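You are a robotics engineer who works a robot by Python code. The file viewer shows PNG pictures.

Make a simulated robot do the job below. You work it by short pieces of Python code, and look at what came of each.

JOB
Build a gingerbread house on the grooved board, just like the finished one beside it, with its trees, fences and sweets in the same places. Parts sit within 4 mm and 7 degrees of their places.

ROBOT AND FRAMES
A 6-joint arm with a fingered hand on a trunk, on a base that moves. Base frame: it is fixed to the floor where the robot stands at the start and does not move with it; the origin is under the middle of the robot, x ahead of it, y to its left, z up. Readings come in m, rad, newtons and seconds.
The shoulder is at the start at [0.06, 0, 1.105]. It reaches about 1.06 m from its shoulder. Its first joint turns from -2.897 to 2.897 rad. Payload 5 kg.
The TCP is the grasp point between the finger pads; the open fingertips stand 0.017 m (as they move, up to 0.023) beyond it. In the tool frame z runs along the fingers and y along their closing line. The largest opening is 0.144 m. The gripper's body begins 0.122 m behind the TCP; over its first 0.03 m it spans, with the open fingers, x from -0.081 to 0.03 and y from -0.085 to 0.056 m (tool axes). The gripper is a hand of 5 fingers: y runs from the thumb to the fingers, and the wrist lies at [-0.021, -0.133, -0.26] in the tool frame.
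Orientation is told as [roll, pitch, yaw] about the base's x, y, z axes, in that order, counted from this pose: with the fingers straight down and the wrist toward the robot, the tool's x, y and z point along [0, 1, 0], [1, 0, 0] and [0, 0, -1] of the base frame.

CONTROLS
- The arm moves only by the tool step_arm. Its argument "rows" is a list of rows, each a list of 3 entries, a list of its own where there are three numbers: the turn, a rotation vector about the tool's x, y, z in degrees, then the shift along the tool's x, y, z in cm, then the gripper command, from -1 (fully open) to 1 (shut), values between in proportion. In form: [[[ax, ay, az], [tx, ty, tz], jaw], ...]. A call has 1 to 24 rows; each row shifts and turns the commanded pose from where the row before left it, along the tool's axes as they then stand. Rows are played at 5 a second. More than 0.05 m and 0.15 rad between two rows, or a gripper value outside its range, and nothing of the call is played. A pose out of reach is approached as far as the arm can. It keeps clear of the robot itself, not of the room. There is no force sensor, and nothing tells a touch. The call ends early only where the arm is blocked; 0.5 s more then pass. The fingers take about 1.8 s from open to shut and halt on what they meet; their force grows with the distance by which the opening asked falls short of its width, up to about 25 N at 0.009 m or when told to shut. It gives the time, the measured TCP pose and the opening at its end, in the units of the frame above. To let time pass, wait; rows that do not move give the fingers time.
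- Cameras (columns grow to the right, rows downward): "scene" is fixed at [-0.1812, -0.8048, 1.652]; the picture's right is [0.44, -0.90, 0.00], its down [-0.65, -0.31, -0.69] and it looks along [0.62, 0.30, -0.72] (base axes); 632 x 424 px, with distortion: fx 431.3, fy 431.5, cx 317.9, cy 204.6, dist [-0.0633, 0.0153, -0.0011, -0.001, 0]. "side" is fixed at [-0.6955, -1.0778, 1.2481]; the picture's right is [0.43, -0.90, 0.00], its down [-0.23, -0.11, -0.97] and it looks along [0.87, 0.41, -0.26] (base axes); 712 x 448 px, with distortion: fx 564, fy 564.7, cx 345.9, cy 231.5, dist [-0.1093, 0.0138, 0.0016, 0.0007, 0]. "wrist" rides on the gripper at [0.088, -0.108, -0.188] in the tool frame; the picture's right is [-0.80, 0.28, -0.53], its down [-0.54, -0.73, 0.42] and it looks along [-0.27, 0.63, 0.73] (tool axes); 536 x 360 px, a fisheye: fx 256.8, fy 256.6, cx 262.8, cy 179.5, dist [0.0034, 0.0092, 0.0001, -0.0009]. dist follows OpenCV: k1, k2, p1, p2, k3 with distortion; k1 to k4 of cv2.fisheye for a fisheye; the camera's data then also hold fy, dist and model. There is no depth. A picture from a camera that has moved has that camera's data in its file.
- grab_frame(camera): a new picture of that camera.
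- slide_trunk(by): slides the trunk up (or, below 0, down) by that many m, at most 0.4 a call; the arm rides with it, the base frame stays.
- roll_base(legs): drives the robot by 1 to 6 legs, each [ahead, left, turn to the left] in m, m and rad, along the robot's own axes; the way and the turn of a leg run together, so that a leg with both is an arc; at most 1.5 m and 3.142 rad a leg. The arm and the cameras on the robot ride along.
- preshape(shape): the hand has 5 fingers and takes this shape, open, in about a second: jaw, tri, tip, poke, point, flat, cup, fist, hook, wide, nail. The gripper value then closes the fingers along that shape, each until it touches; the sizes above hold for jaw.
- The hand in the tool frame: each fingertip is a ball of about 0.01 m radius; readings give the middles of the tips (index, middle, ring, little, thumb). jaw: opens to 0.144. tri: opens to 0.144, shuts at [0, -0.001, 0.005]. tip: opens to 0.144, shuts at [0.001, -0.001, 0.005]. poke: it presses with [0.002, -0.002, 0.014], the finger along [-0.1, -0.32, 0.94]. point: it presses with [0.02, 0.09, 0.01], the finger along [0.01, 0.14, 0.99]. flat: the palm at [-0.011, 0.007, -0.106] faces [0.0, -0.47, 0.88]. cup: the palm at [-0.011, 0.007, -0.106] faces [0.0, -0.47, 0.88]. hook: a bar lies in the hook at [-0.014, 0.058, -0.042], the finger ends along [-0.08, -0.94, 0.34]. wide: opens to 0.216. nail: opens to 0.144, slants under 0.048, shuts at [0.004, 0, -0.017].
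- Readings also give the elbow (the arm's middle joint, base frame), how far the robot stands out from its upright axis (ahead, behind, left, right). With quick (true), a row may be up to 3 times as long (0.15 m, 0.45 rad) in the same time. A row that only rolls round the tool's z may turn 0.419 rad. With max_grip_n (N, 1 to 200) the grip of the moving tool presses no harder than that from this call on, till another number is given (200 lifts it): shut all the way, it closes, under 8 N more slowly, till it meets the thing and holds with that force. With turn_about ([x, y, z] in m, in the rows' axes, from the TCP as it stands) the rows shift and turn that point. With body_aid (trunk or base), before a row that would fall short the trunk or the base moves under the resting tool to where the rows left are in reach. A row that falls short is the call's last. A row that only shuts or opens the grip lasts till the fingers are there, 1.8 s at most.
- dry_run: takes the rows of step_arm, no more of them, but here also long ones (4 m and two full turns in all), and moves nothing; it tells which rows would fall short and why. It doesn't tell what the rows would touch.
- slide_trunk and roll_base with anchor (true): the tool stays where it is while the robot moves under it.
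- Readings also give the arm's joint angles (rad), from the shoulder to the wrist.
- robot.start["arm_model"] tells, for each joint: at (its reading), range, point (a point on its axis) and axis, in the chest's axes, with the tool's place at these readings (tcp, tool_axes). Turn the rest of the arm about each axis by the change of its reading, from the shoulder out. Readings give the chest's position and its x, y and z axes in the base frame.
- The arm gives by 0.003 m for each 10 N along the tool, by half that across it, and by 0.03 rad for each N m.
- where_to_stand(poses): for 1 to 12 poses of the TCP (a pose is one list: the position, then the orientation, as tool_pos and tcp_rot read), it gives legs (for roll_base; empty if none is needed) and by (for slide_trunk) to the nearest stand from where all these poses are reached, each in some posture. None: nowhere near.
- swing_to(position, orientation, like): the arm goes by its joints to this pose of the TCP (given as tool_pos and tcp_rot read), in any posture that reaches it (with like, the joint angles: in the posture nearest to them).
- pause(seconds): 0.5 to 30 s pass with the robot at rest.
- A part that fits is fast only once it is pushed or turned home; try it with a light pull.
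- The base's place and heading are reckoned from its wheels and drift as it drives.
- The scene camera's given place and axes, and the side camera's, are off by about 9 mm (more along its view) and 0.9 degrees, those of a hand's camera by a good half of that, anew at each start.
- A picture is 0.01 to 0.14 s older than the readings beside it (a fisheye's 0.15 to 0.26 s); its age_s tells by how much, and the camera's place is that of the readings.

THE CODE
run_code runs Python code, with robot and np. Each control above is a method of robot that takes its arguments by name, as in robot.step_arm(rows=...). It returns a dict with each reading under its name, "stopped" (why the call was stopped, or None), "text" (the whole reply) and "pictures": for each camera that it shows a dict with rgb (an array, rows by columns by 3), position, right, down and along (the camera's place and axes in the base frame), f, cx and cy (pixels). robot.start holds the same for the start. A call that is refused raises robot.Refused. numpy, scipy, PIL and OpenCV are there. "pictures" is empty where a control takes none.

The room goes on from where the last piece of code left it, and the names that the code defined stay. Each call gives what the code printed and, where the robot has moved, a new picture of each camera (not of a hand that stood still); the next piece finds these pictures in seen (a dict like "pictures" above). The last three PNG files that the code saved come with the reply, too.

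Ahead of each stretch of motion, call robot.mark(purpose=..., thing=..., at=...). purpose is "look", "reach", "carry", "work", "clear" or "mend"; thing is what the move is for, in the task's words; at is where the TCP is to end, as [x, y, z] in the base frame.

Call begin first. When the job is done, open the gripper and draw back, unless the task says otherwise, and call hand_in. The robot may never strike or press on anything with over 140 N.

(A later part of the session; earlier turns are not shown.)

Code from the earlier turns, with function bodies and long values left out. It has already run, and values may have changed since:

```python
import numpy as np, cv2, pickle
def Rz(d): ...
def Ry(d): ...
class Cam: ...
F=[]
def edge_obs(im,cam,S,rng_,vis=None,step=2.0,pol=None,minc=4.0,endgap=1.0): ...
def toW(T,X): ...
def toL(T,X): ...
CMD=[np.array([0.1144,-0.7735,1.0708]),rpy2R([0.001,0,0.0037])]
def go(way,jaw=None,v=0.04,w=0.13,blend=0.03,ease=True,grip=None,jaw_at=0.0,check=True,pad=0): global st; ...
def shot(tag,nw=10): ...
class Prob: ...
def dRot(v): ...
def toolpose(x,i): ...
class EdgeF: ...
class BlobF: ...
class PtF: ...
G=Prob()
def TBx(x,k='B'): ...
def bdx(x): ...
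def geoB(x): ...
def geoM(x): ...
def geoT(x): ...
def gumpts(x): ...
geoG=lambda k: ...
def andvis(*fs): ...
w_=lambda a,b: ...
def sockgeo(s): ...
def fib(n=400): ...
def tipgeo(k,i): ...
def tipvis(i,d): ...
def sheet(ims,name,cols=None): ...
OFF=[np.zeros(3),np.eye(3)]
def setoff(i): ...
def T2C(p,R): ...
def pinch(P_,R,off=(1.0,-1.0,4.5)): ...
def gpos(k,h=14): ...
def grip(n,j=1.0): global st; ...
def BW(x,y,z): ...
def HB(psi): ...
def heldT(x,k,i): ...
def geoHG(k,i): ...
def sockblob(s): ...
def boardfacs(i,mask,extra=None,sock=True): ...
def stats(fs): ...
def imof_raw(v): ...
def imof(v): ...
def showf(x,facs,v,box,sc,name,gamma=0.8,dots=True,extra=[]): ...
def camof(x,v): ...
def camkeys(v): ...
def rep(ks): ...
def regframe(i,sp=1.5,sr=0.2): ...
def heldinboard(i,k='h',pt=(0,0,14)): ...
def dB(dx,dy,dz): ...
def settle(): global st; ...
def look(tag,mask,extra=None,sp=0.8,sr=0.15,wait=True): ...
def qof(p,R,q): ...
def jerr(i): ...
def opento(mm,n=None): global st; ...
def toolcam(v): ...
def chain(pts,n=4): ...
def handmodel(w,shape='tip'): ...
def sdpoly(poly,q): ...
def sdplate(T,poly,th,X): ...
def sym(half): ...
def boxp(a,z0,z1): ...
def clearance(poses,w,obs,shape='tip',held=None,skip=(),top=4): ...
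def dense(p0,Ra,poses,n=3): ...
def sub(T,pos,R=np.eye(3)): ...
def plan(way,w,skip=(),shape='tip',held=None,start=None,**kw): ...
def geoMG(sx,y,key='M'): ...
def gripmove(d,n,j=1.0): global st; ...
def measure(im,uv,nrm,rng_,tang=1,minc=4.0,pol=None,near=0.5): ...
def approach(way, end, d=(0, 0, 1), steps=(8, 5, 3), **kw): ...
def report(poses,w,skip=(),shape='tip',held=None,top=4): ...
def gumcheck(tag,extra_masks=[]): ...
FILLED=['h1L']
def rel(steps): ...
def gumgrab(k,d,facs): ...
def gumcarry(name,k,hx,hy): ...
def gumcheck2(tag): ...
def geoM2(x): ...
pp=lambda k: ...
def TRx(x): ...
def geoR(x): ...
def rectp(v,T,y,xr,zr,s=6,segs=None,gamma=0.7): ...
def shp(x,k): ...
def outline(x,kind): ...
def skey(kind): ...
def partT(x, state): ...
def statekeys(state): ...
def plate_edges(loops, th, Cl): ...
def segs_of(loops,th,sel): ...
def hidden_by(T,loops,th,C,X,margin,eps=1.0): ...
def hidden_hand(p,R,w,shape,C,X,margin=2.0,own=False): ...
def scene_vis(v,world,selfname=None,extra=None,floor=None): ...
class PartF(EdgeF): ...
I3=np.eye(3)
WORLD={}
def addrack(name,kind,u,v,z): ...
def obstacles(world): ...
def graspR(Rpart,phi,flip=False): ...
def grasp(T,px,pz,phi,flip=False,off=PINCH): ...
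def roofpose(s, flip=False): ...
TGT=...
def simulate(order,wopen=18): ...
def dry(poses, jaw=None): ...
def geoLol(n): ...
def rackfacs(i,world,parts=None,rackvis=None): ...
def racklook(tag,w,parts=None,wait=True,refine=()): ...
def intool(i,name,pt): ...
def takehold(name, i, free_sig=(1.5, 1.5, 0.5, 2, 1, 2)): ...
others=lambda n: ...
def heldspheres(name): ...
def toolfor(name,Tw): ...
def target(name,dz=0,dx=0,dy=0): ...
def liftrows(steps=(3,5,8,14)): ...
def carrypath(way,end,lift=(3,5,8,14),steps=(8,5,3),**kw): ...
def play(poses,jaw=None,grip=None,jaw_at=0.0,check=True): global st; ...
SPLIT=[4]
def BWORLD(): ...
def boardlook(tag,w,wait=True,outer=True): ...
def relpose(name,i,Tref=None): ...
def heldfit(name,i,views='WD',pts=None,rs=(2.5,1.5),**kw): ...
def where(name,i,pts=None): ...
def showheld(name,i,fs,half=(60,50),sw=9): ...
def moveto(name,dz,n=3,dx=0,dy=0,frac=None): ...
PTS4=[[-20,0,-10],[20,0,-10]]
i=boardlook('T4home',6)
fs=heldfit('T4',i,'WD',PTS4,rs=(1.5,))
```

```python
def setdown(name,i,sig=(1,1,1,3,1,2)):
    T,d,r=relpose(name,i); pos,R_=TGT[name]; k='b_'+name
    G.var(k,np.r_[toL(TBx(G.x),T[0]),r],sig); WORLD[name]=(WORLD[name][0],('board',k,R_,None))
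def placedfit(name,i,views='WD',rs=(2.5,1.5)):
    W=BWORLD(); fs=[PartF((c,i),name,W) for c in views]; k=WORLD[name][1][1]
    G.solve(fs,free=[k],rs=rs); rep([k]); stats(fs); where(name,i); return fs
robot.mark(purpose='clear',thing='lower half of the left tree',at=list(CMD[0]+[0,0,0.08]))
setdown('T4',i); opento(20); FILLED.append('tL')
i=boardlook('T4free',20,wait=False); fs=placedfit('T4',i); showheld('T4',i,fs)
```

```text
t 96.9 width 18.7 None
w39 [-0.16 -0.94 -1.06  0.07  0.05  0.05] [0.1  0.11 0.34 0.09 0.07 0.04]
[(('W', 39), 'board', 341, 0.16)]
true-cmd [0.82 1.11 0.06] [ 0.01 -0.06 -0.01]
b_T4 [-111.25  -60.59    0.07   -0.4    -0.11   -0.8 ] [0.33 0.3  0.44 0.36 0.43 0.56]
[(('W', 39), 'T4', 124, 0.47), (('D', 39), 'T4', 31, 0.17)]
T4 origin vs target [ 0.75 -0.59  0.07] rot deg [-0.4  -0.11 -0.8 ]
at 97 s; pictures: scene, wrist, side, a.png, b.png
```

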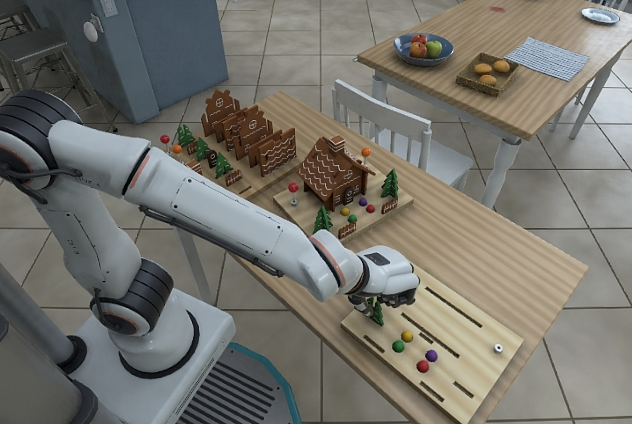

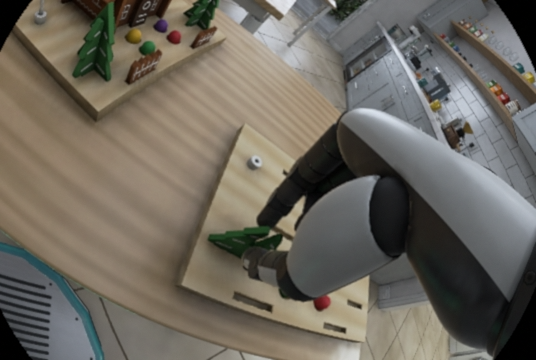

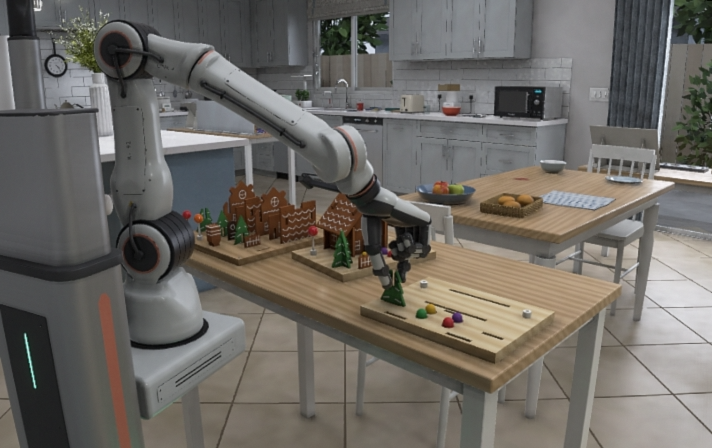

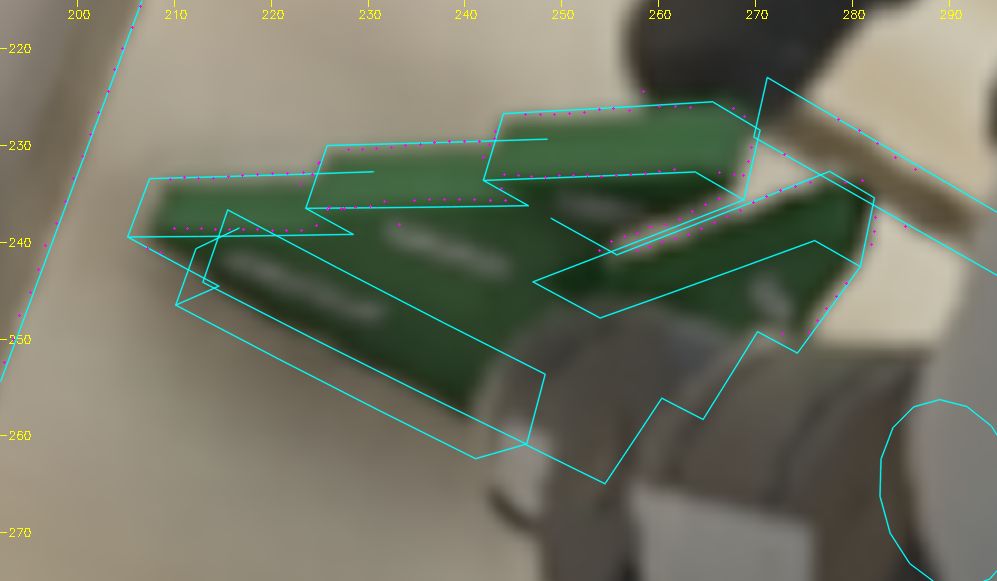

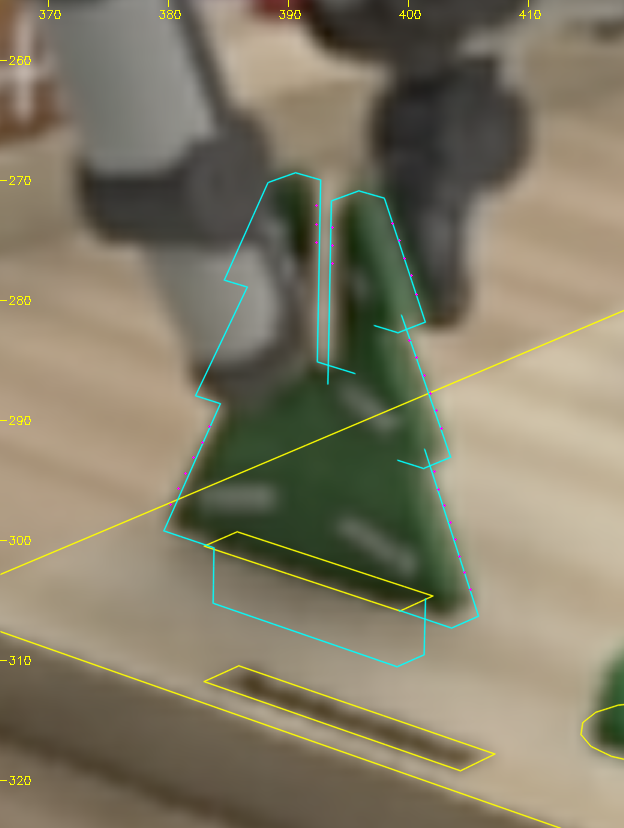

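```python
PINCH=np.array([1.0,-1.8,5.0])
def rackgrasp(name,px,pz,phi):
    T=partT(G.x,WORLD[name][1]); return grasp((T[0],TRx(G.x)[1]),px,pz,phi,off=PINCH)
def reachpath(g,way,lift=(5,10,18),steps=(14,9,4),**kw): return carrypath(way,T2C(*g),lift=lift,steps=steps,**kw)
OFF[0]=np.array([0.001,0.001,0.0]); OFF[1]=I3; OBS=obstacles(WORLD)
g=rackgrasp('T3',0,73,5)
way=[(CMD[0]+[0.015,0.005,0.065],CMD[1]),(np.array([0.44,-0.60,0.97]),HB(18)@Ry(-5)),(np.array([0.50,-0.40,0.985]),HB(55)@Ry(-5)),T2C(g[0]+[0,-0.01,0.075],g[1])]
poses=reachpath(g,way,v=0.047,w=0.14); report(poses,20,('board','rack','table'),top=6); assert dry(poses)
robot.mark(purpose='reach',thing='upper half of the left tree',at=list(g[0]))
play(poses)
i=racklook('aroundT3',20); print('pinch point in tool',intool(i,'T3',[0,0,73])); stats(F[i]['facs'])
showf(G.x,F[i]['facs'],('W',i),(170,150,310,290),7,'a.png',gamma=0.6)
```

```text
23 rows err 0.0 smin 0.082 step 0.1 q [-0.05  0.02  0.    2.05  0.48  1.04 -1.93] [(4.9, 'T4', 'thumb', 0), (6.0, 'T3', 'thumb', 62), (14.5, 'door', 'index', 68), (24.3, 'G2', 'little', 68), (29.9, 'F2', 'thumb', 68), (41.8, 'chim', 'index', 68)]
every row is in reach
t 102.8 rows 23 read-cmd mm [ 1.8 -0.8  0.4] deg [-0.07 -0.02 -0.12] width 18.5 trunk [-0.364, 0.226]
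w40 [-0.09 -0.42  0.39 -0.21 -0.01  0.02] [0.1  0.07 0.17 0.06 0.08 0.03]
true-cmd [2.01 0.36 0.34] [-0.21 -0.   -0.04]
pinch point in tool [ 2.216  -1.5141  5.2332]
[(('W', 40), 'F2', 47, 0.65), (('W', 40), 'T3', 75, 0.41), (('W', 40), 'door', 23, 0.28), (('W', 40), 'T2', 61, 0.44), (('W', 40), 'F1', 21, 0.49), (('W', 40), 'T1', 67, 0.19), (('W', 40), 'R2', 73, 0.35), (('W', 40), 'W2', 142, 0.37), (('W', 40), 'G2', 23, 0.22), (('W', 40), 'R1', 5, 0.81), (('W', 40), 'rack', 180, 0.2), (('W', 40), 'lolR', 24, 0.25), (('W', 40), 'lolO', 24, 0.28)]
at 103 s; pictures: scene, wrist, side, a.png
```

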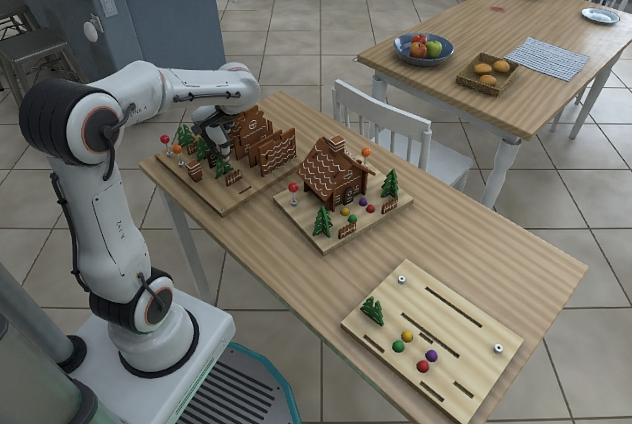

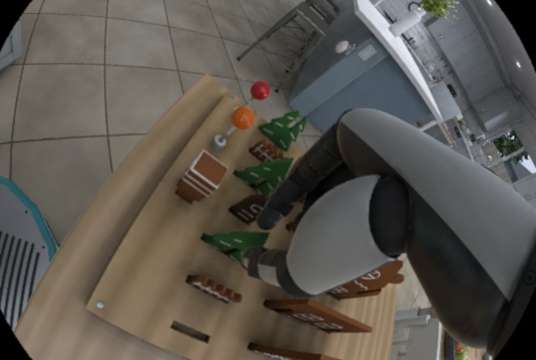

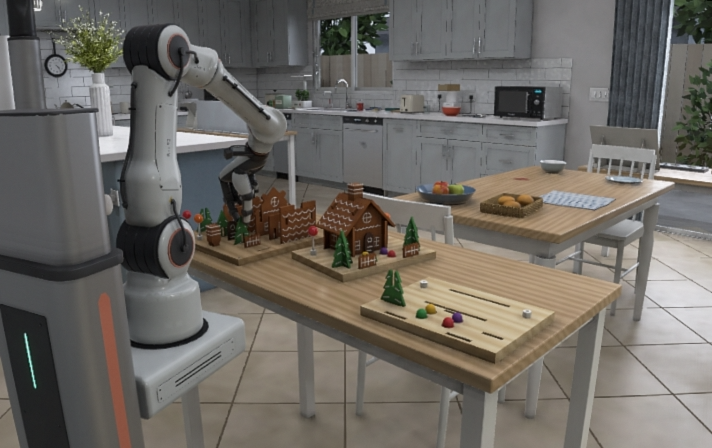

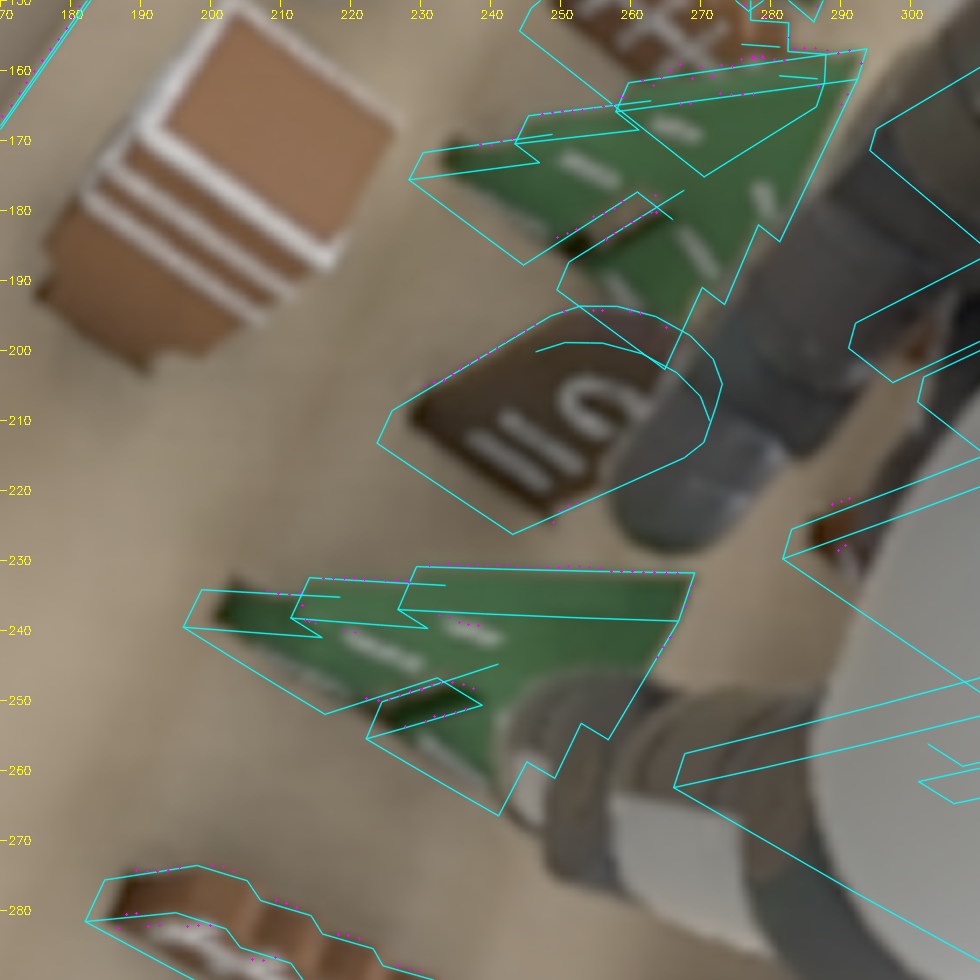

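```python
def _upd(s,x,r):
    s.select(x); cam=camof(x,s.v); S=s.geo_(x); fl=s.floor
    if fl is None and s.state[0]!='tool': fl=(x['RK'][2] if s.state[0]=='rack' else x['B'][2])*1e-3+0.002
    uv0=cam.proj(S[:,0]); uv1=cam.proj(S[:,1]); base=scene_vis(s.v,s.world,s.name,s.extra,fl)
    vis=lambda X,uv,idx:base(X,uv,idx)&(np.minimum(np.linalg.norm(uv-uv0[idx],axis=1),np.linalg.norm(uv-uv1[idx],axis=1))>1.2)
    o_=edge_obs(imof(s.v),cam,S,r,vis,minc=s.minc,step=s.step)
    if len(o_['idx']):
        cr=np.array([e[3] for e in s.sel])[o_['idx']]>0
        # a crease has plate colour on both sides: drop those that touch icing
        raw=imof_raw(s.v); sat=[]
        for d in(-1.5,1.5):
            q=(o_['uv']+d*o_['n']).astype(np.float32); c=cv2.remap(raw,q[None,:,0],q[None,:,1],cv2.INTER_LINEAR)[0]; sat.append((c.max(1)-c.min(1))/(c.max(1)+1))
        keep=~cr|(np.minimum(*sat)>0.33)
        o_['w']=o_['w']*np.where(cr,0.6,1); o_={k:a[keep] for k,a in o_.items()}
    s.o=o_
PartF.update=_upd
gripmove(CMD[1]@np.array([1.1,0.2,0])*1e-3,12)
i=racklook('gripT3',6,others('T3'),wait=False); fs=takehold('T3',i)
showf(G.x,fs,('W',i),(190,190,300,290),9,'a.png',gamma=0.6)
def crossTGT(up,lo):
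    Tl=partT(G.x,WORLD[lo][1]); TB_=TBx(G.x); TGT[up]=(toL(TB_,Tl[0])*[1,1,0],TB_[1].T@Tl[1]@Rz(-90))
# refine the lower half with the fixed cameras, now unobstructed
W=BWORLD(); fs4=[PartF(v,'T4',W) for v in [('S',i),('D',i),('W',39)]]; G.pr['b_T4']=(np.array([-112,-60,0,0,0,0.]),np.array([1,1,0.3,0.5,0.2,1.5]))
G.solve(fs4,free=['b_T4'],rs=(1.5,)); rep(['b_T4']); stats(fs4); crossTGT('T3','T4'); print(TGT['T3'])
OFF[0]=np.array([-0.0005,0.001,0.0005]); OFF[1]=I3; OBS=obstacles(WORLD)
e=T2C(*toolfor('T3',target('T3',72)))
way=[(CMD[0]+[0,-0.005,0.075],CMD[1]),(np.array([0.51,-0.40,1.03]),HB(35)@Ry(-5)),(np.array([0.46,-0.60,1.03]),HB(-25)@Ry(-5)),(e[0]+[0.02,0.005,0.03],e[1])]
poses=carrypath(way,e,v=0.047,w=0.149); report(poses,6,('board','rack','table'),held=heldspheres('T3')); ok=dry(poses)
```

```text
t 104.9 width 0.3 None tips [[1.7, 11.4, 6.0], [-12.3, -5.7, -74.6], [0.0, -11.2, 4.0]] read-cmd [2.9 0.9 0.8]
w41 [-0.44 -0.08  0.11 -0.19  0.01  0.07] [0.11 0.09 0.18 0.06 0.09 0.03]
true-cmd [1.92 0.99 0.48] [-0.23  0.03 -0.05]
r_T3 [ 98.4  122.5   -9.64  -2.16   0.3    1.95] [0.7  0.7  0.49 0.62 0.55 1.2 ]
[(('W', 41), 'T3', 54, 0.38)]
h_T3 [ 6.5669 -1.2872 78.0906] [-1.84  5.34  2.08]
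b_T4 [-111.49  -60.23    0.02   -0.09   -0.01   -0.03] [0.19 0.24 0.21 0.26 0.18 0.48]
[(('S', 41), 'T4', 24, 0.36), (('D', 41), 'T4', 50, 0.15), (('W', 39), 'T4', 111, 0.42)]
(array([-111.494 ,  -60.2284,    0.    ]), array([[-0.0005,  1.    , -0.0001],
       [-1.    , -0.0005,  0.0015],
       [ 0.0015,  0.0001,  1.    ]]))
31 rows err 0.0 smin 0.084 step 0.18 q [ 0.76 -0.16  0.    2.03 -1.11  1.37  1.01] [(2.0, 'T4', 'held', 92), (16.4, 'R2', 'held', 22), (20.8, 'door', 'index', 0), (25.7, 'G2', 'little', 0)]
every row is in reach
at 105 s; pictures: scene, wrist, side, a.png
```

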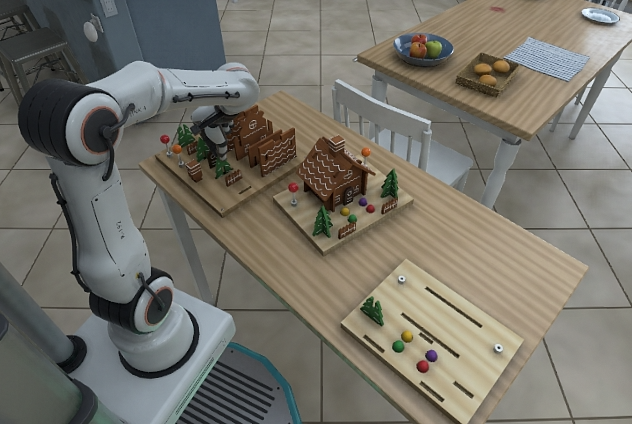

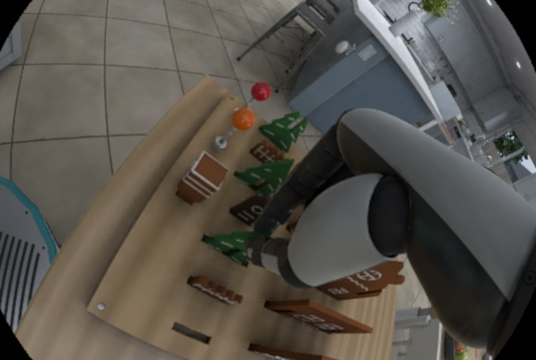

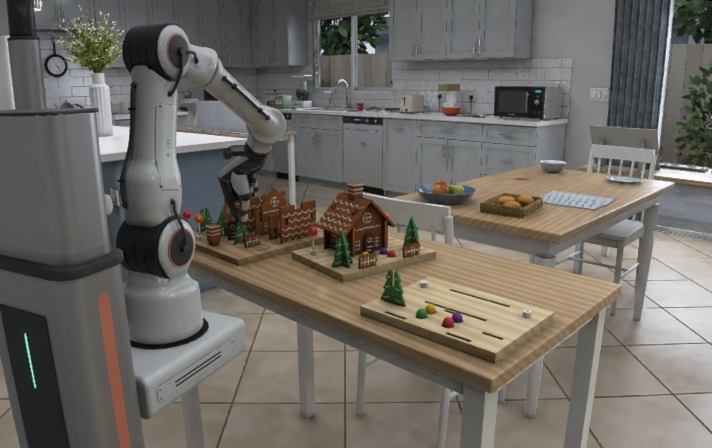

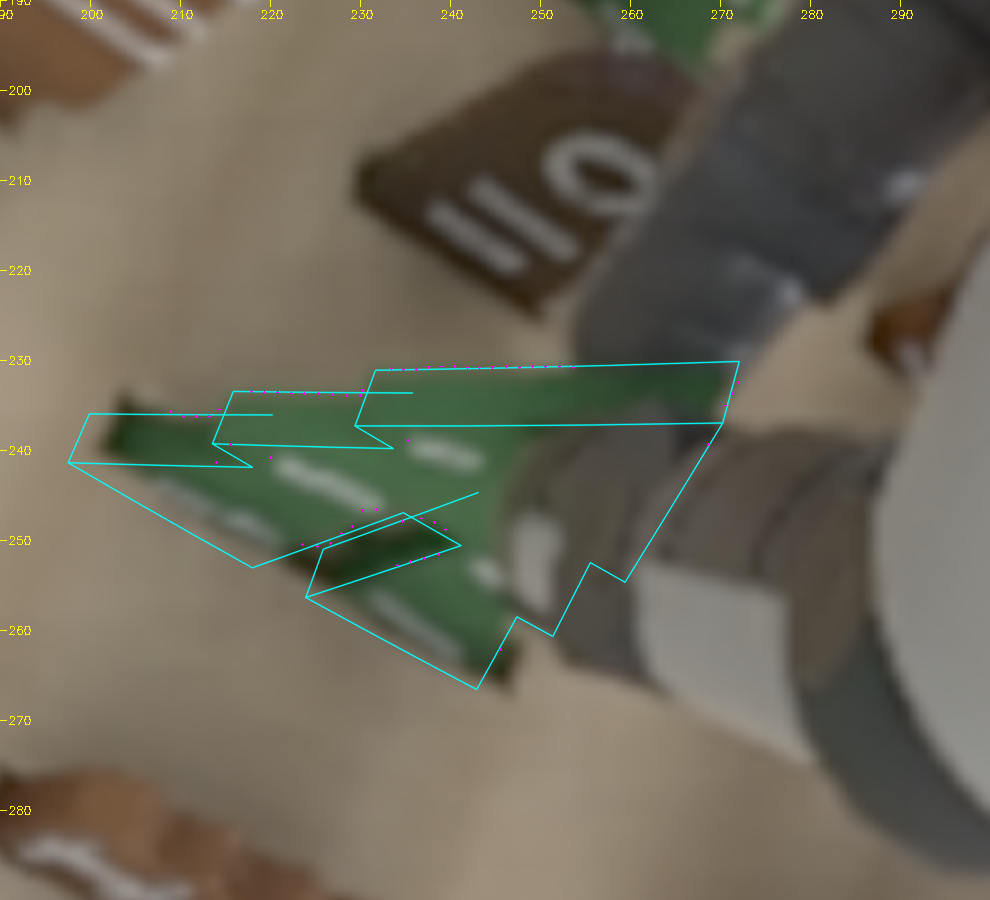

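```python
e=T2C(*toolfor('T3',target('T3',82)))
way=[(CMD[0]+[0,0,0.095],CMD[1]),(np.array([0.50,-0.39,1.04]),HB(35)@Ry(-5)),(np.array([0.46,-0.60,1.035]),HB(-25)@Ry(-5)),(e[0]+[0.02,0.005,0.03],e[1])]
poses=carrypath(way,e,v=0.047,w=0.149); report(poses,6,('board','rack','table'),held=heldspheres('T3')); assert dry(poses)
robot.mark(purpose='carry',thing='upper half of the left tree',at=list(e[0]-[0,0,0.078]))
SPLIT[0]=4; play(poses)
i=boardlook('T3over',4)
G.pr['h_T3']=(G.x['h_T3'].copy(),np.array([3,5,1.0,4,3,4]))
PTS3=[[-4.3,0,0],[4.3,0,0],[0,0,35],[0,0,73]]
fs=heldfit('T3',i,'WDS',PTS3,rs=(4,2.5,1.5)); showheld('T3',i,fs)
```

```text
32 rows err 0.0 smin 0.085 step 0.17 q [ 0.76 -0.17  0.    2.01 -1.11  1.39  0.99] [(11.3, 'T4', 'held', 95), (20.8, 'door', 'index', 0), (21.6, 'R2', 'held', 24), (25.7, 'G2', 'little', 0)]
every row is in reach
t 112.8 rows 32 read-cmd mm [-0.8  1.5  0.9] deg [-0.33  0.11 -0.09] width 0.4 trunk [-0.364, 0.226]
w42 [ 0.35 -0.34 -0.08  0.05 -0.06  0.01] [0.32 0.2  0.27 0.07 0.09 0.04]
[(('W', 42), 'board', 535, 0.17)]
true-cmd [-1.59  1.29  0.92] [-0.19  0.1  -0.02]
h_T3 [ 6.18 -3.93 78.19 -1.64 -0.38 -0.17] [0.25 0.18 0.31 0.27 0.34 0.35]
[(('W', 42), 'T3', 130, 0.68), (('D', 42), 'T3', 57, 0.51), (('S', 42), 'T3', 40, 0.37)]
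T3 origin vs target [ 1.61 -2.28 82.26] rot deg [-1.43 -0.42 -0.19]
  pts-target [[1.61, -2.27, 82.23], [1.6, -2.29, 82.29], [1.35, -1.41, 82.25], [1.08, -0.46, 82.23]]
at 113 s; pictures: scene, wrist, side, a.png, b.png, c.png
```

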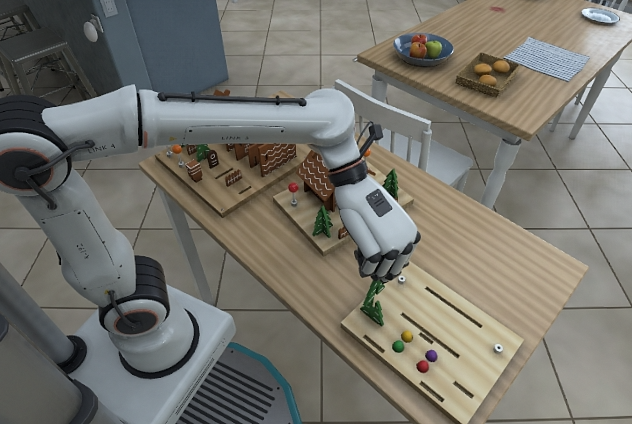

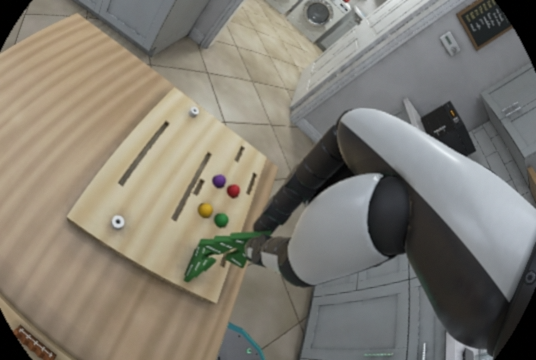

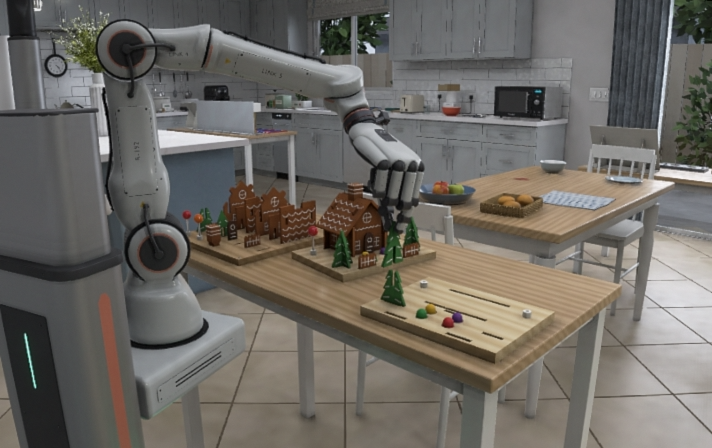

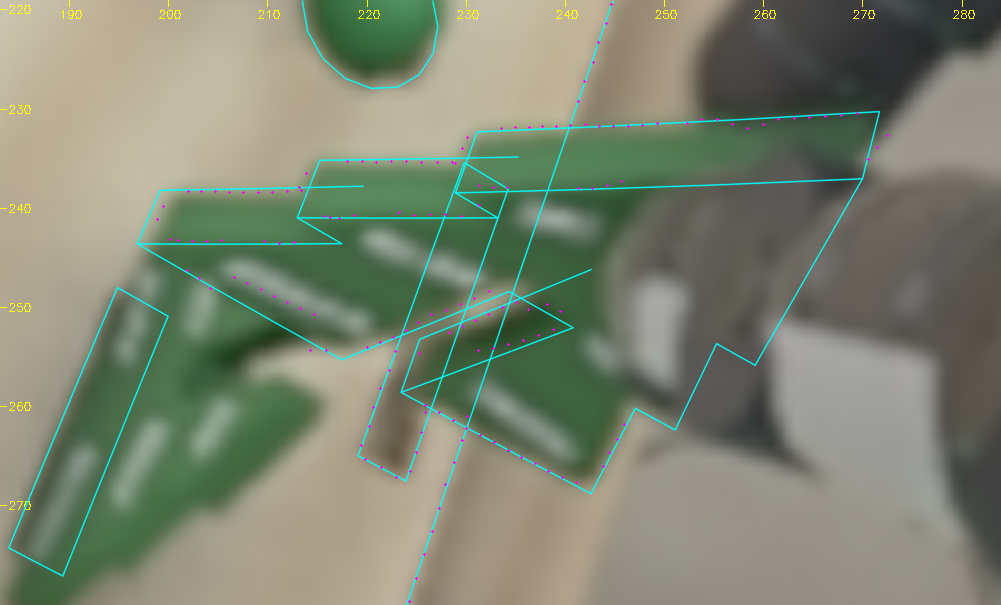

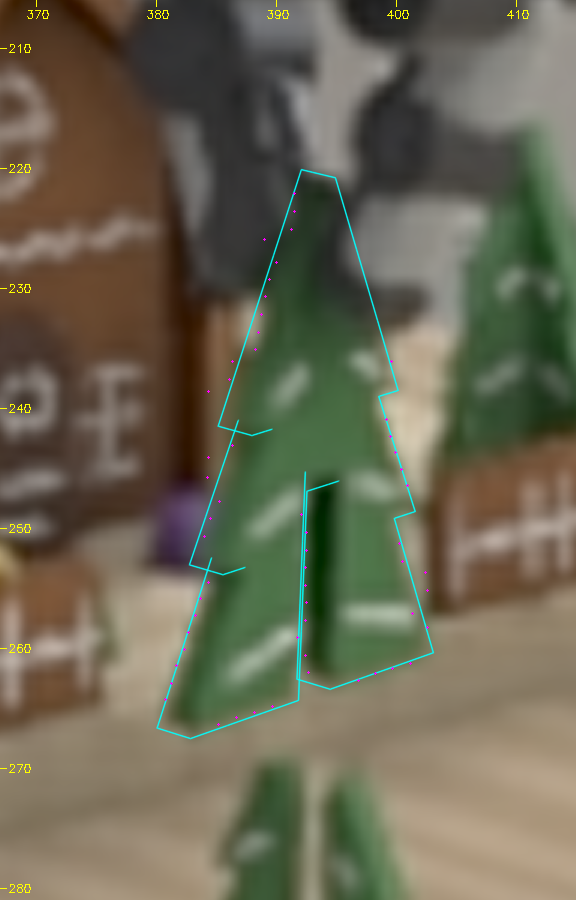

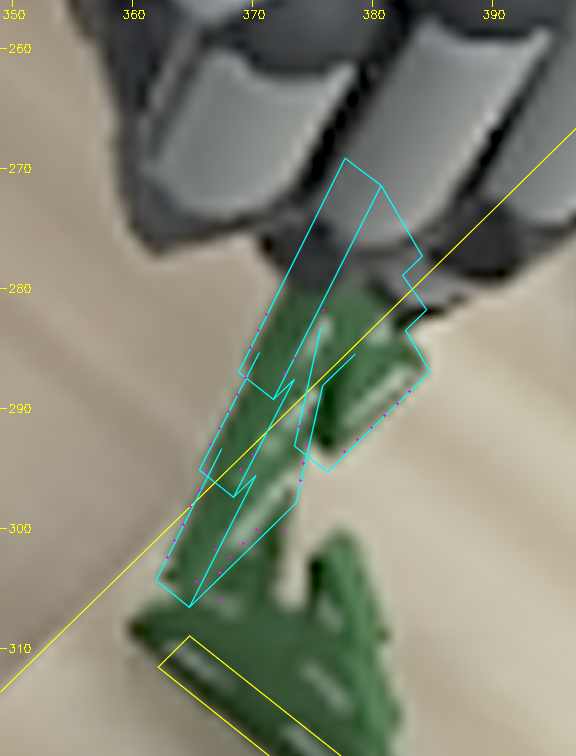

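```python
moveto('T3',69.5,4)
i=boardlook('T3low',4); where('T3',i,PTS3)
```

```text
t 114.4 rows 4 read-cmd mm [1.2 2.8 1.6] deg [ 0.18  0.24 -0.27] width 0.4 trunk [-0.364, 0.226]
w43 [ 0.01 -0.22  0.15  0.04 -0.05 -0.01] [0.29 0.18 0.27 0.07 0.09 0.04]
[(('W', 43), 'board', 537, 0.2)]
true-cmd [0.66 2.42 1.13] [ 0.23  0.13 -0.22]
T3 origin vs target [-1.46 -2.31 69.71] rot deg [-0.39 -0.16 -0.2 ]
  pts-target [[-1.46, -2.29, 69.7], [-1.46, -2.32, 69.73], [-1.56, -2.07, 69.71], [-1.67, -1.81, 69.71]]
at 115 s; pictures: scene, wrist, side
```

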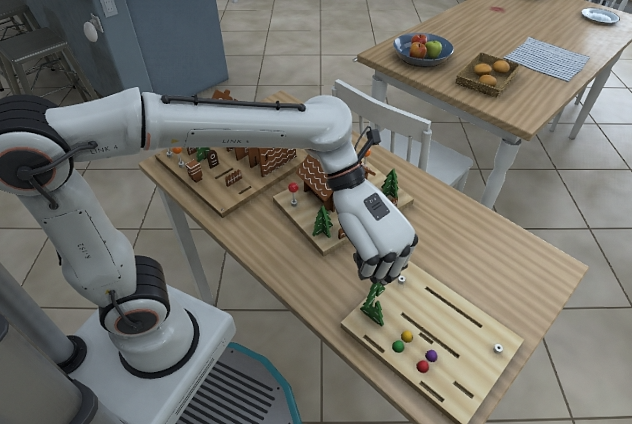

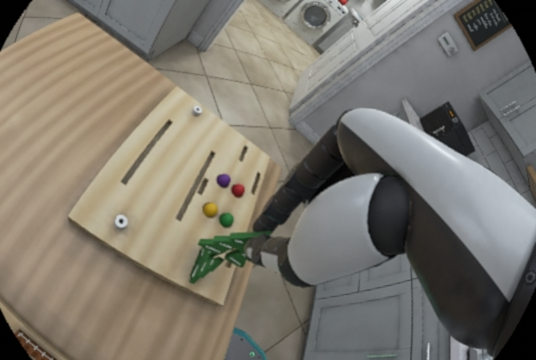

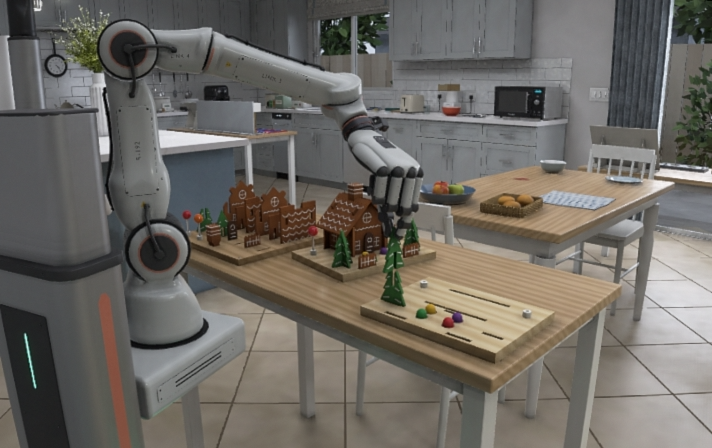

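```python
def correct(name,i,dzs,ref=None,gain=1.0,bias=(0,0)):
    # cancel the sideways error of the part's point ref, while sinking by the listed cumulative amounts
    T=relpose(name,i)[0]; ref=np.zeros(3) if ref is None else np.array(ref,float)
    e=toL(TBx(G.x),toW(T,ref))-toL(TBx(G.x),toW(target(name),ref)); d=-e[:2]*gain+np.array(bias); print('correct',np.round(d,2))
    rel([(d[0],d[1],z) for z in dzs])
correct('T3',i,[-0.7,-2.0],[0,0,10])
i=boardlook('T3low2',4); where('T3',i,PTS3)
```

```text
correct [ 2.25 -1.6 ]
t 115.6 rows 2 read-cmd mm [0.8 3.1 0.1] deg [ 0.18  0.24 -0.27] width 0.4 trunk [-0.364, 0.226]
w44 [-0.79 -0.01  0.37  0.05 -0.06  0.03] [0.29 0.17 0.26 0.07 0.09 0.04]
[(('W', 44), 'board', 543, 0.17)]
true-cmd [-0.68  2.82  1.14] [ 0.23  0.12 -0.23]
T3 origin vs target [ 1.51 -0.03 67.72] rot deg [-0.4  -0.15 -0.21]
  pts-target [[1.51, -0.02, 67.71], [1.51, -0.05, 67.73], [1.42, 0.21, 67.72], [1.32, 0.47, 67.72]]
at 116 s; pictures: scene, wrist, side
```

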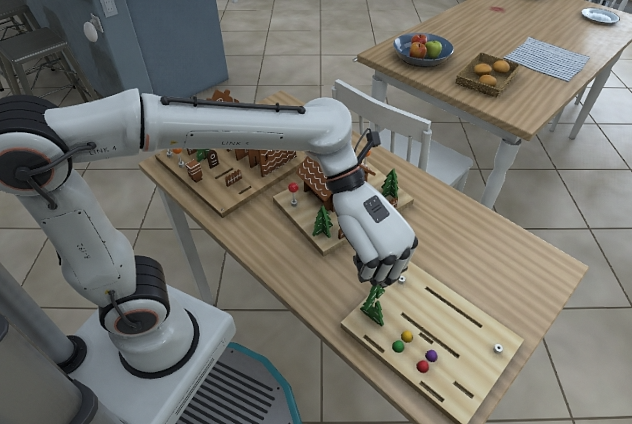

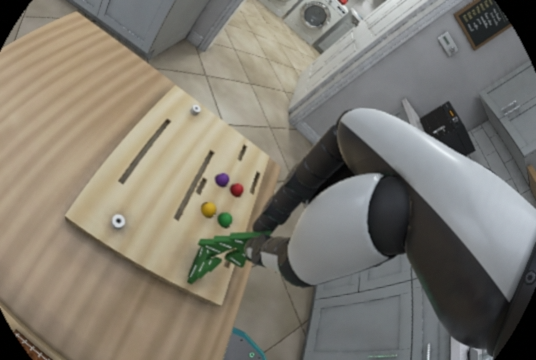

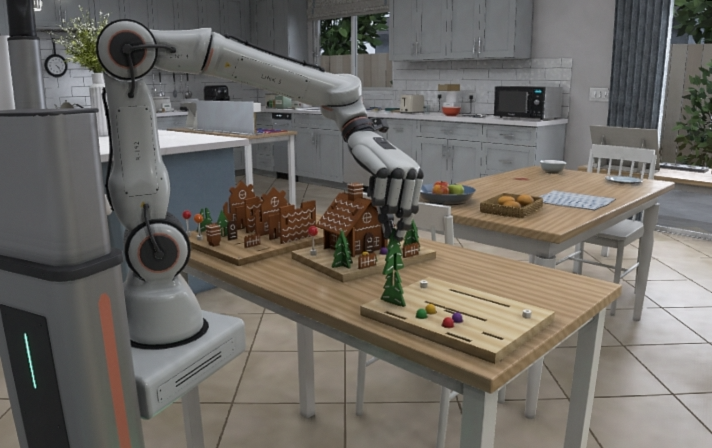

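```python
rel([(0,0.2,-2),(0,0.45,-5.5),(0,0.7,-11),(0,0.95,-17),(0,1.15,-22.5),(0,1.3,-26.5),(0,1.3,-29.5)])
i=boardlook('T3mid',4); where('T3',i,PTS3)
G.pr['h_T3']=(G.x['h_T3'].copy(),np.array([1,1,0.5,1,1,1]))
fs=heldfit('T3',i,'WDS',PTS3,rs=(1.5,)); showheld('T3',i,fs)
```

```text
t 118.0 rows 7 read-cmd mm [1.4 2.3 0.3] deg [ 0.18  0.24 -0.27] width 0.4 trunk [-0.364, 0.226]
w45 [ 0.09  0.26  0.44  0.01 -0.07  0.02] [0.23 0.13 0.25 0.06 0.08 0.04]
[(('W', 45), 'board', 541, 0.18)]
true-cmd [0.45 2.35 0.27] [ 0.22  0.13 -0.25]
T3 origin vs target [-1.04  0.08 37.36] rot deg [-0.38 -0.16 -0.23]
  pts-target [[-1.04, 0.1, 37.35], [-1.04, 0.06, 37.37], [-1.13, 0.31, 37.36], [-1.24, 0.57, 37.36]]
h_T3 [ 6.69 -4.04 78.18 -1.64 -0.21  0.42] [0.29 0.19 0.33 0.27 0.35 0.36]
[(('W', 45), 'T3', 112, 0.46), (('D', 45), 'T3', 51, 0.35), (('S', 45), 'T3', 25, 0.51)]
T3 origin vs target [-1.55 -0.02 37.32] rot deg [-0.38  0.    0.36]
  pts-target [[-1.55, -0.05, 37.32], [-1.55, 0.01, 37.32], [-1.55, 0.22, 37.31], [-1.55, 0.47, 37.31]]
at 118 s; pictures: scene, wrist, side, a.png, b.png, c.png
```

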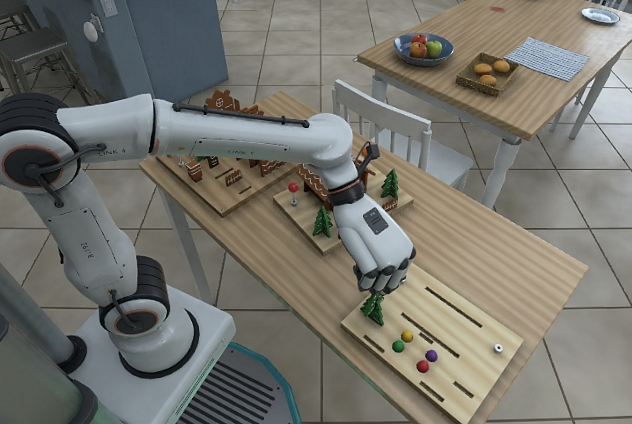

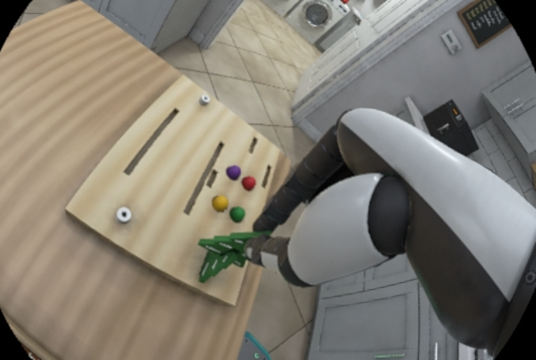

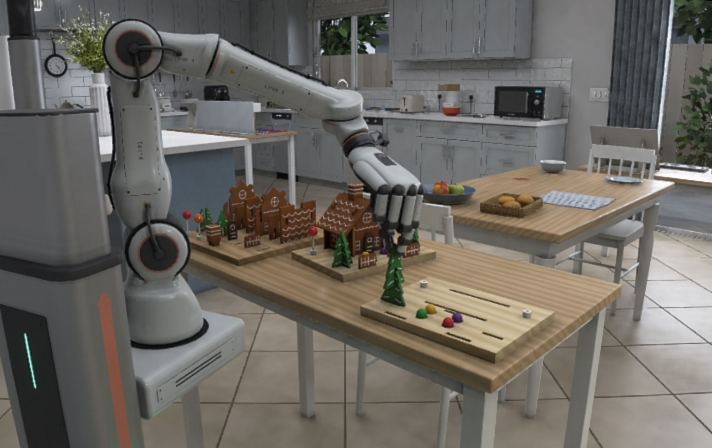

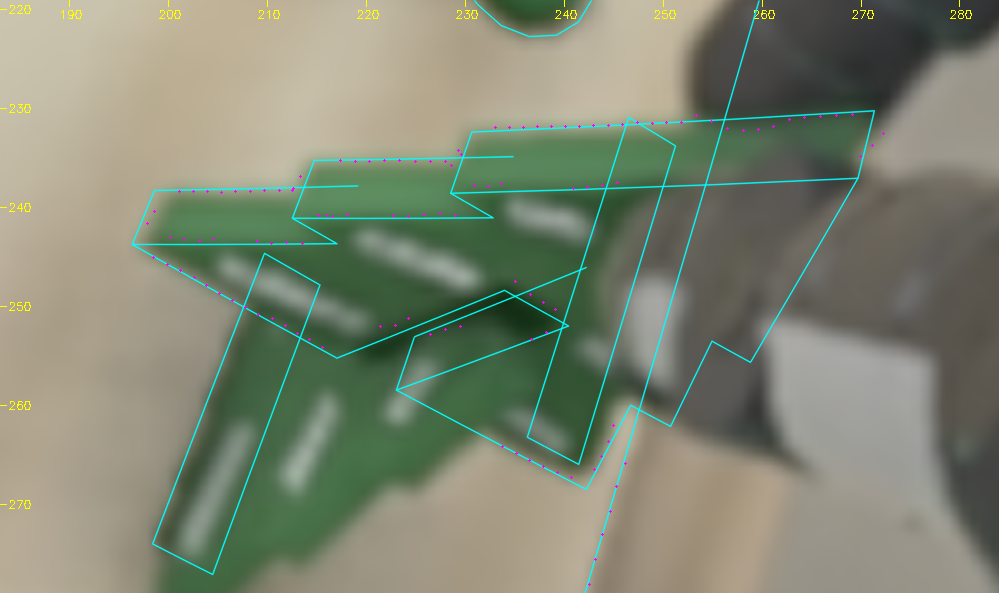

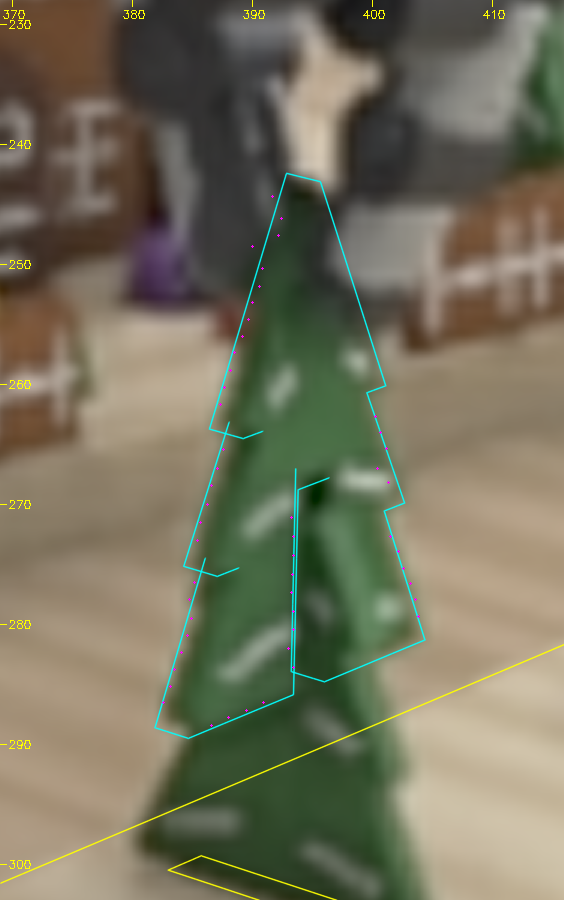

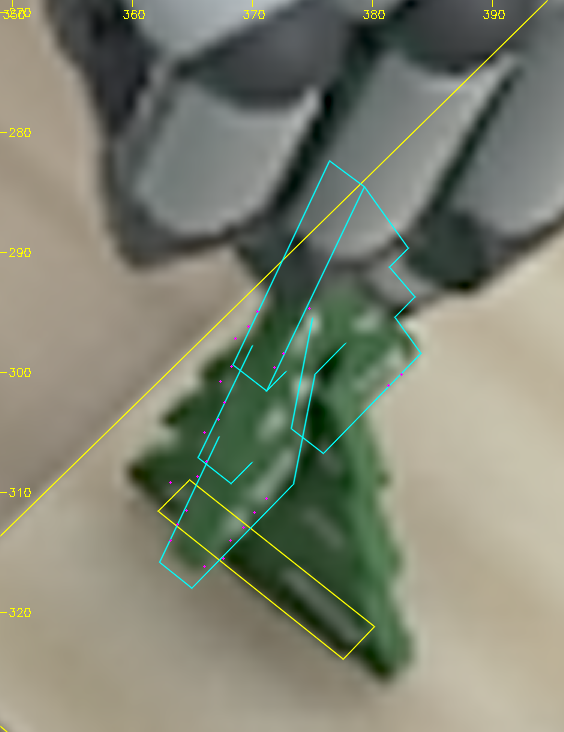

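```python
rel([(-0.1,-0.55,-0.6),(-0.1,-0.55,-2.2),(-0.1,-0.55,-4.0)])
i=boardlook('T3eng',4); where('T3',i,PTS3)
for j in range(42,i+1): jerr(j)
```

```text
t 119.4 rows 3 read-cmd mm [0.8 1.5 1.1] deg [ 0.18  0.24 -0.27] width 0.4 trunk [-0.364, 0.226]
w46 [-0.16 -0.53  0.02  0.03 -0.08  0.08] [0.22 0.12 0.24 0.06 0.08 0.04]
[(('W', 46), 'board', 547, 0.17)]
true-cmd [-0.04  1.86  1.59] [ 0.22  0.12 -0.23]
T3 origin vs target [-0.71  0.49 34.63] rot deg [-0.39  0.01  0.38]
  pts-target [[-0.71, 0.46, 34.63], [-0.71, 0.52, 34.63], [-0.7, 0.73, 34.63], [-0.69, 0.99, 34.63]]
42           T3over qc [ 0.7529 -0.1707  2.0165 -1.1146  1.3981  0.9866] true-cmd [-2.1 -6.6  5.3 -4.9  3.   1.4] read-cmd [-5.9 -5.3  4.5 -7.4  6.9  3.4] [0.0054, -0.3093, 0.9555] [-0.364, 0.226]
43            T3low qc [ 0.74   -0.1721  2.0581 -1.1373  1.3575  1.0549] true-cmd [-5.5  0.5 -4.3 -1.3 14.7 -4.7] read-cmd [-10.    1.1  -5.1  -3.7  17.5  -2.9] [0.0054, -0.3093, 0.9555] [-0.364, 0.226]
44           T3low2 qc [ 0.7472 -0.1723  2.0633 -1.1352  1.3472  1.0569] true-cmd [-3.8 -3.3 -0.8 -0.5 13.4 -5.5] read-cmd [-9.2 -2.7 -2.3 -4.8 17.8 -2.9] [0.0054, -0.3093, 0.9555] [-0.364, 0.226]
45            T3mid qc [ 0.7457 -0.1463  2.1126 -1.1379  1.2814  1.1391] true-cmd [-5.1  0.6 -2.3 -0.3 12.4 -2.4] read-cmd [-8.7  1.3 -2.6 -3.1 15.6  0.9] [0.0054, -0.3093, 0.9555] [-0.364, 0.226]
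46            T3eng qc [ 0.7461 -0.1442  2.1208 -1.1386  1.2721  1.1502] true-cmd [-3.2 -0.9 -4.3  0.8 13.5 -7.2] read-cmd [-8.1  1.2 -5.8 -1.4 17.9 -5.2] [0.0054, -0.3093, 0.9555] [-0.364, 0.226]
at 120 s; pictures: scene, wrist, side
```

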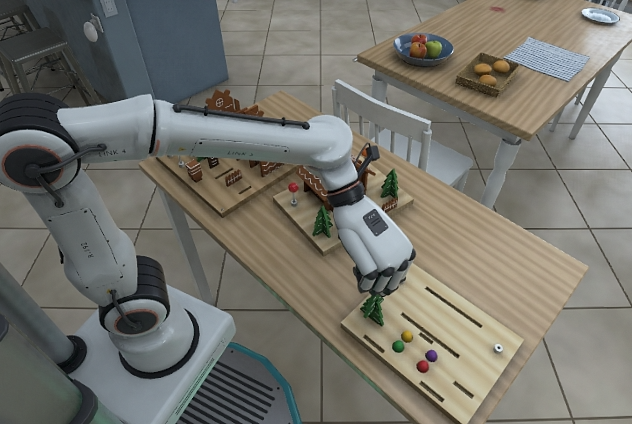

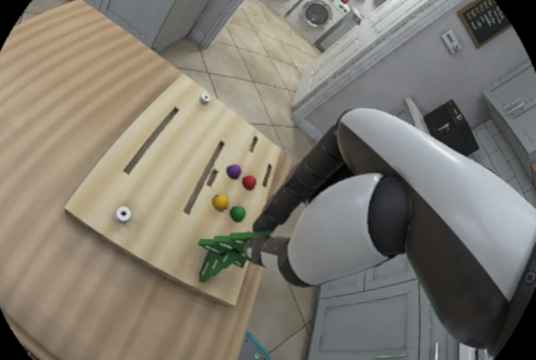

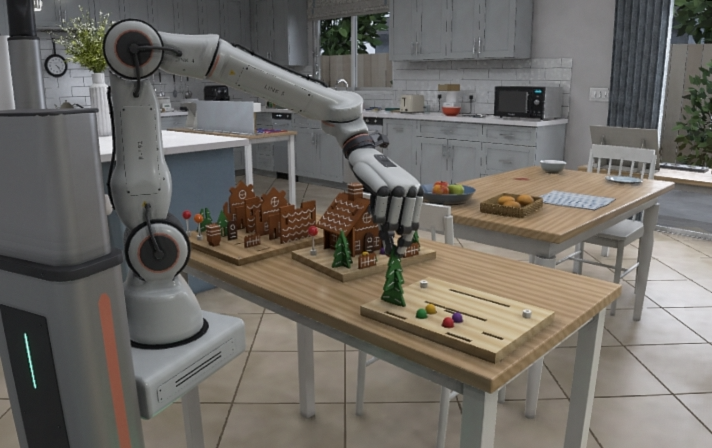

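```python
rel([(-0.6,-0.6,0),(-0.6,-0.6,-1.5),(-0.6,-0.6,-3.2)])
i=boardlook('T3eng2',4); where('T3',i,PTS3)
fs=heldfit('T3',i,'WDS',PTS3,rs=(1.5,))
```

```text
t 120.8 rows 3 read-cmd mm [-0.7  2.6  0.7] deg [ 0.18  0.24 -0.27] width 0.4 trunk [-0.364, 0.226]
w47 [ 0.32 -0.1   0.77  0.03 -0.08  0.01] [0.22 0.12 0.25 0.06 0.08 0.04]
[(('W', 47), 'board', 549, 0.17)]
true-cmd [-0.49  2.55  0.94] [ 0.22  0.12 -0.2 ]
T3 origin vs target [ 0.54 -0.61 30.78] rot deg [-0.39  0.01  0.41]
  pts-target [[0.54, -0.65, 30.78], [0.54, -0.58, 30.78], [0.54, -0.38, 30.78], [0.55, -0.12, 30.78]]
h_T3 [ 6.87 -4.02 78.4  -1.65 -0.25  0.57] [0.29 0.19 0.34 0.28 0.35 0.35]
[(('W', 47), 'T3', 112, 0.49), (('D', 47), 'T3', 43, 0.45), (('S', 47), 'T3', 25, 0.73)]
T3 origin vs target [ 0.38 -0.57 30.55] rot deg [-0.4  -0.03  0.56]
  pts-target [[0.38, -0.61, 30.54], [0.38, -0.53, 30.55], [0.36, -0.33, 30.55], [0.34, -0.07, 30.54]]
at 121 s; pictures: scene, wrist, side
```

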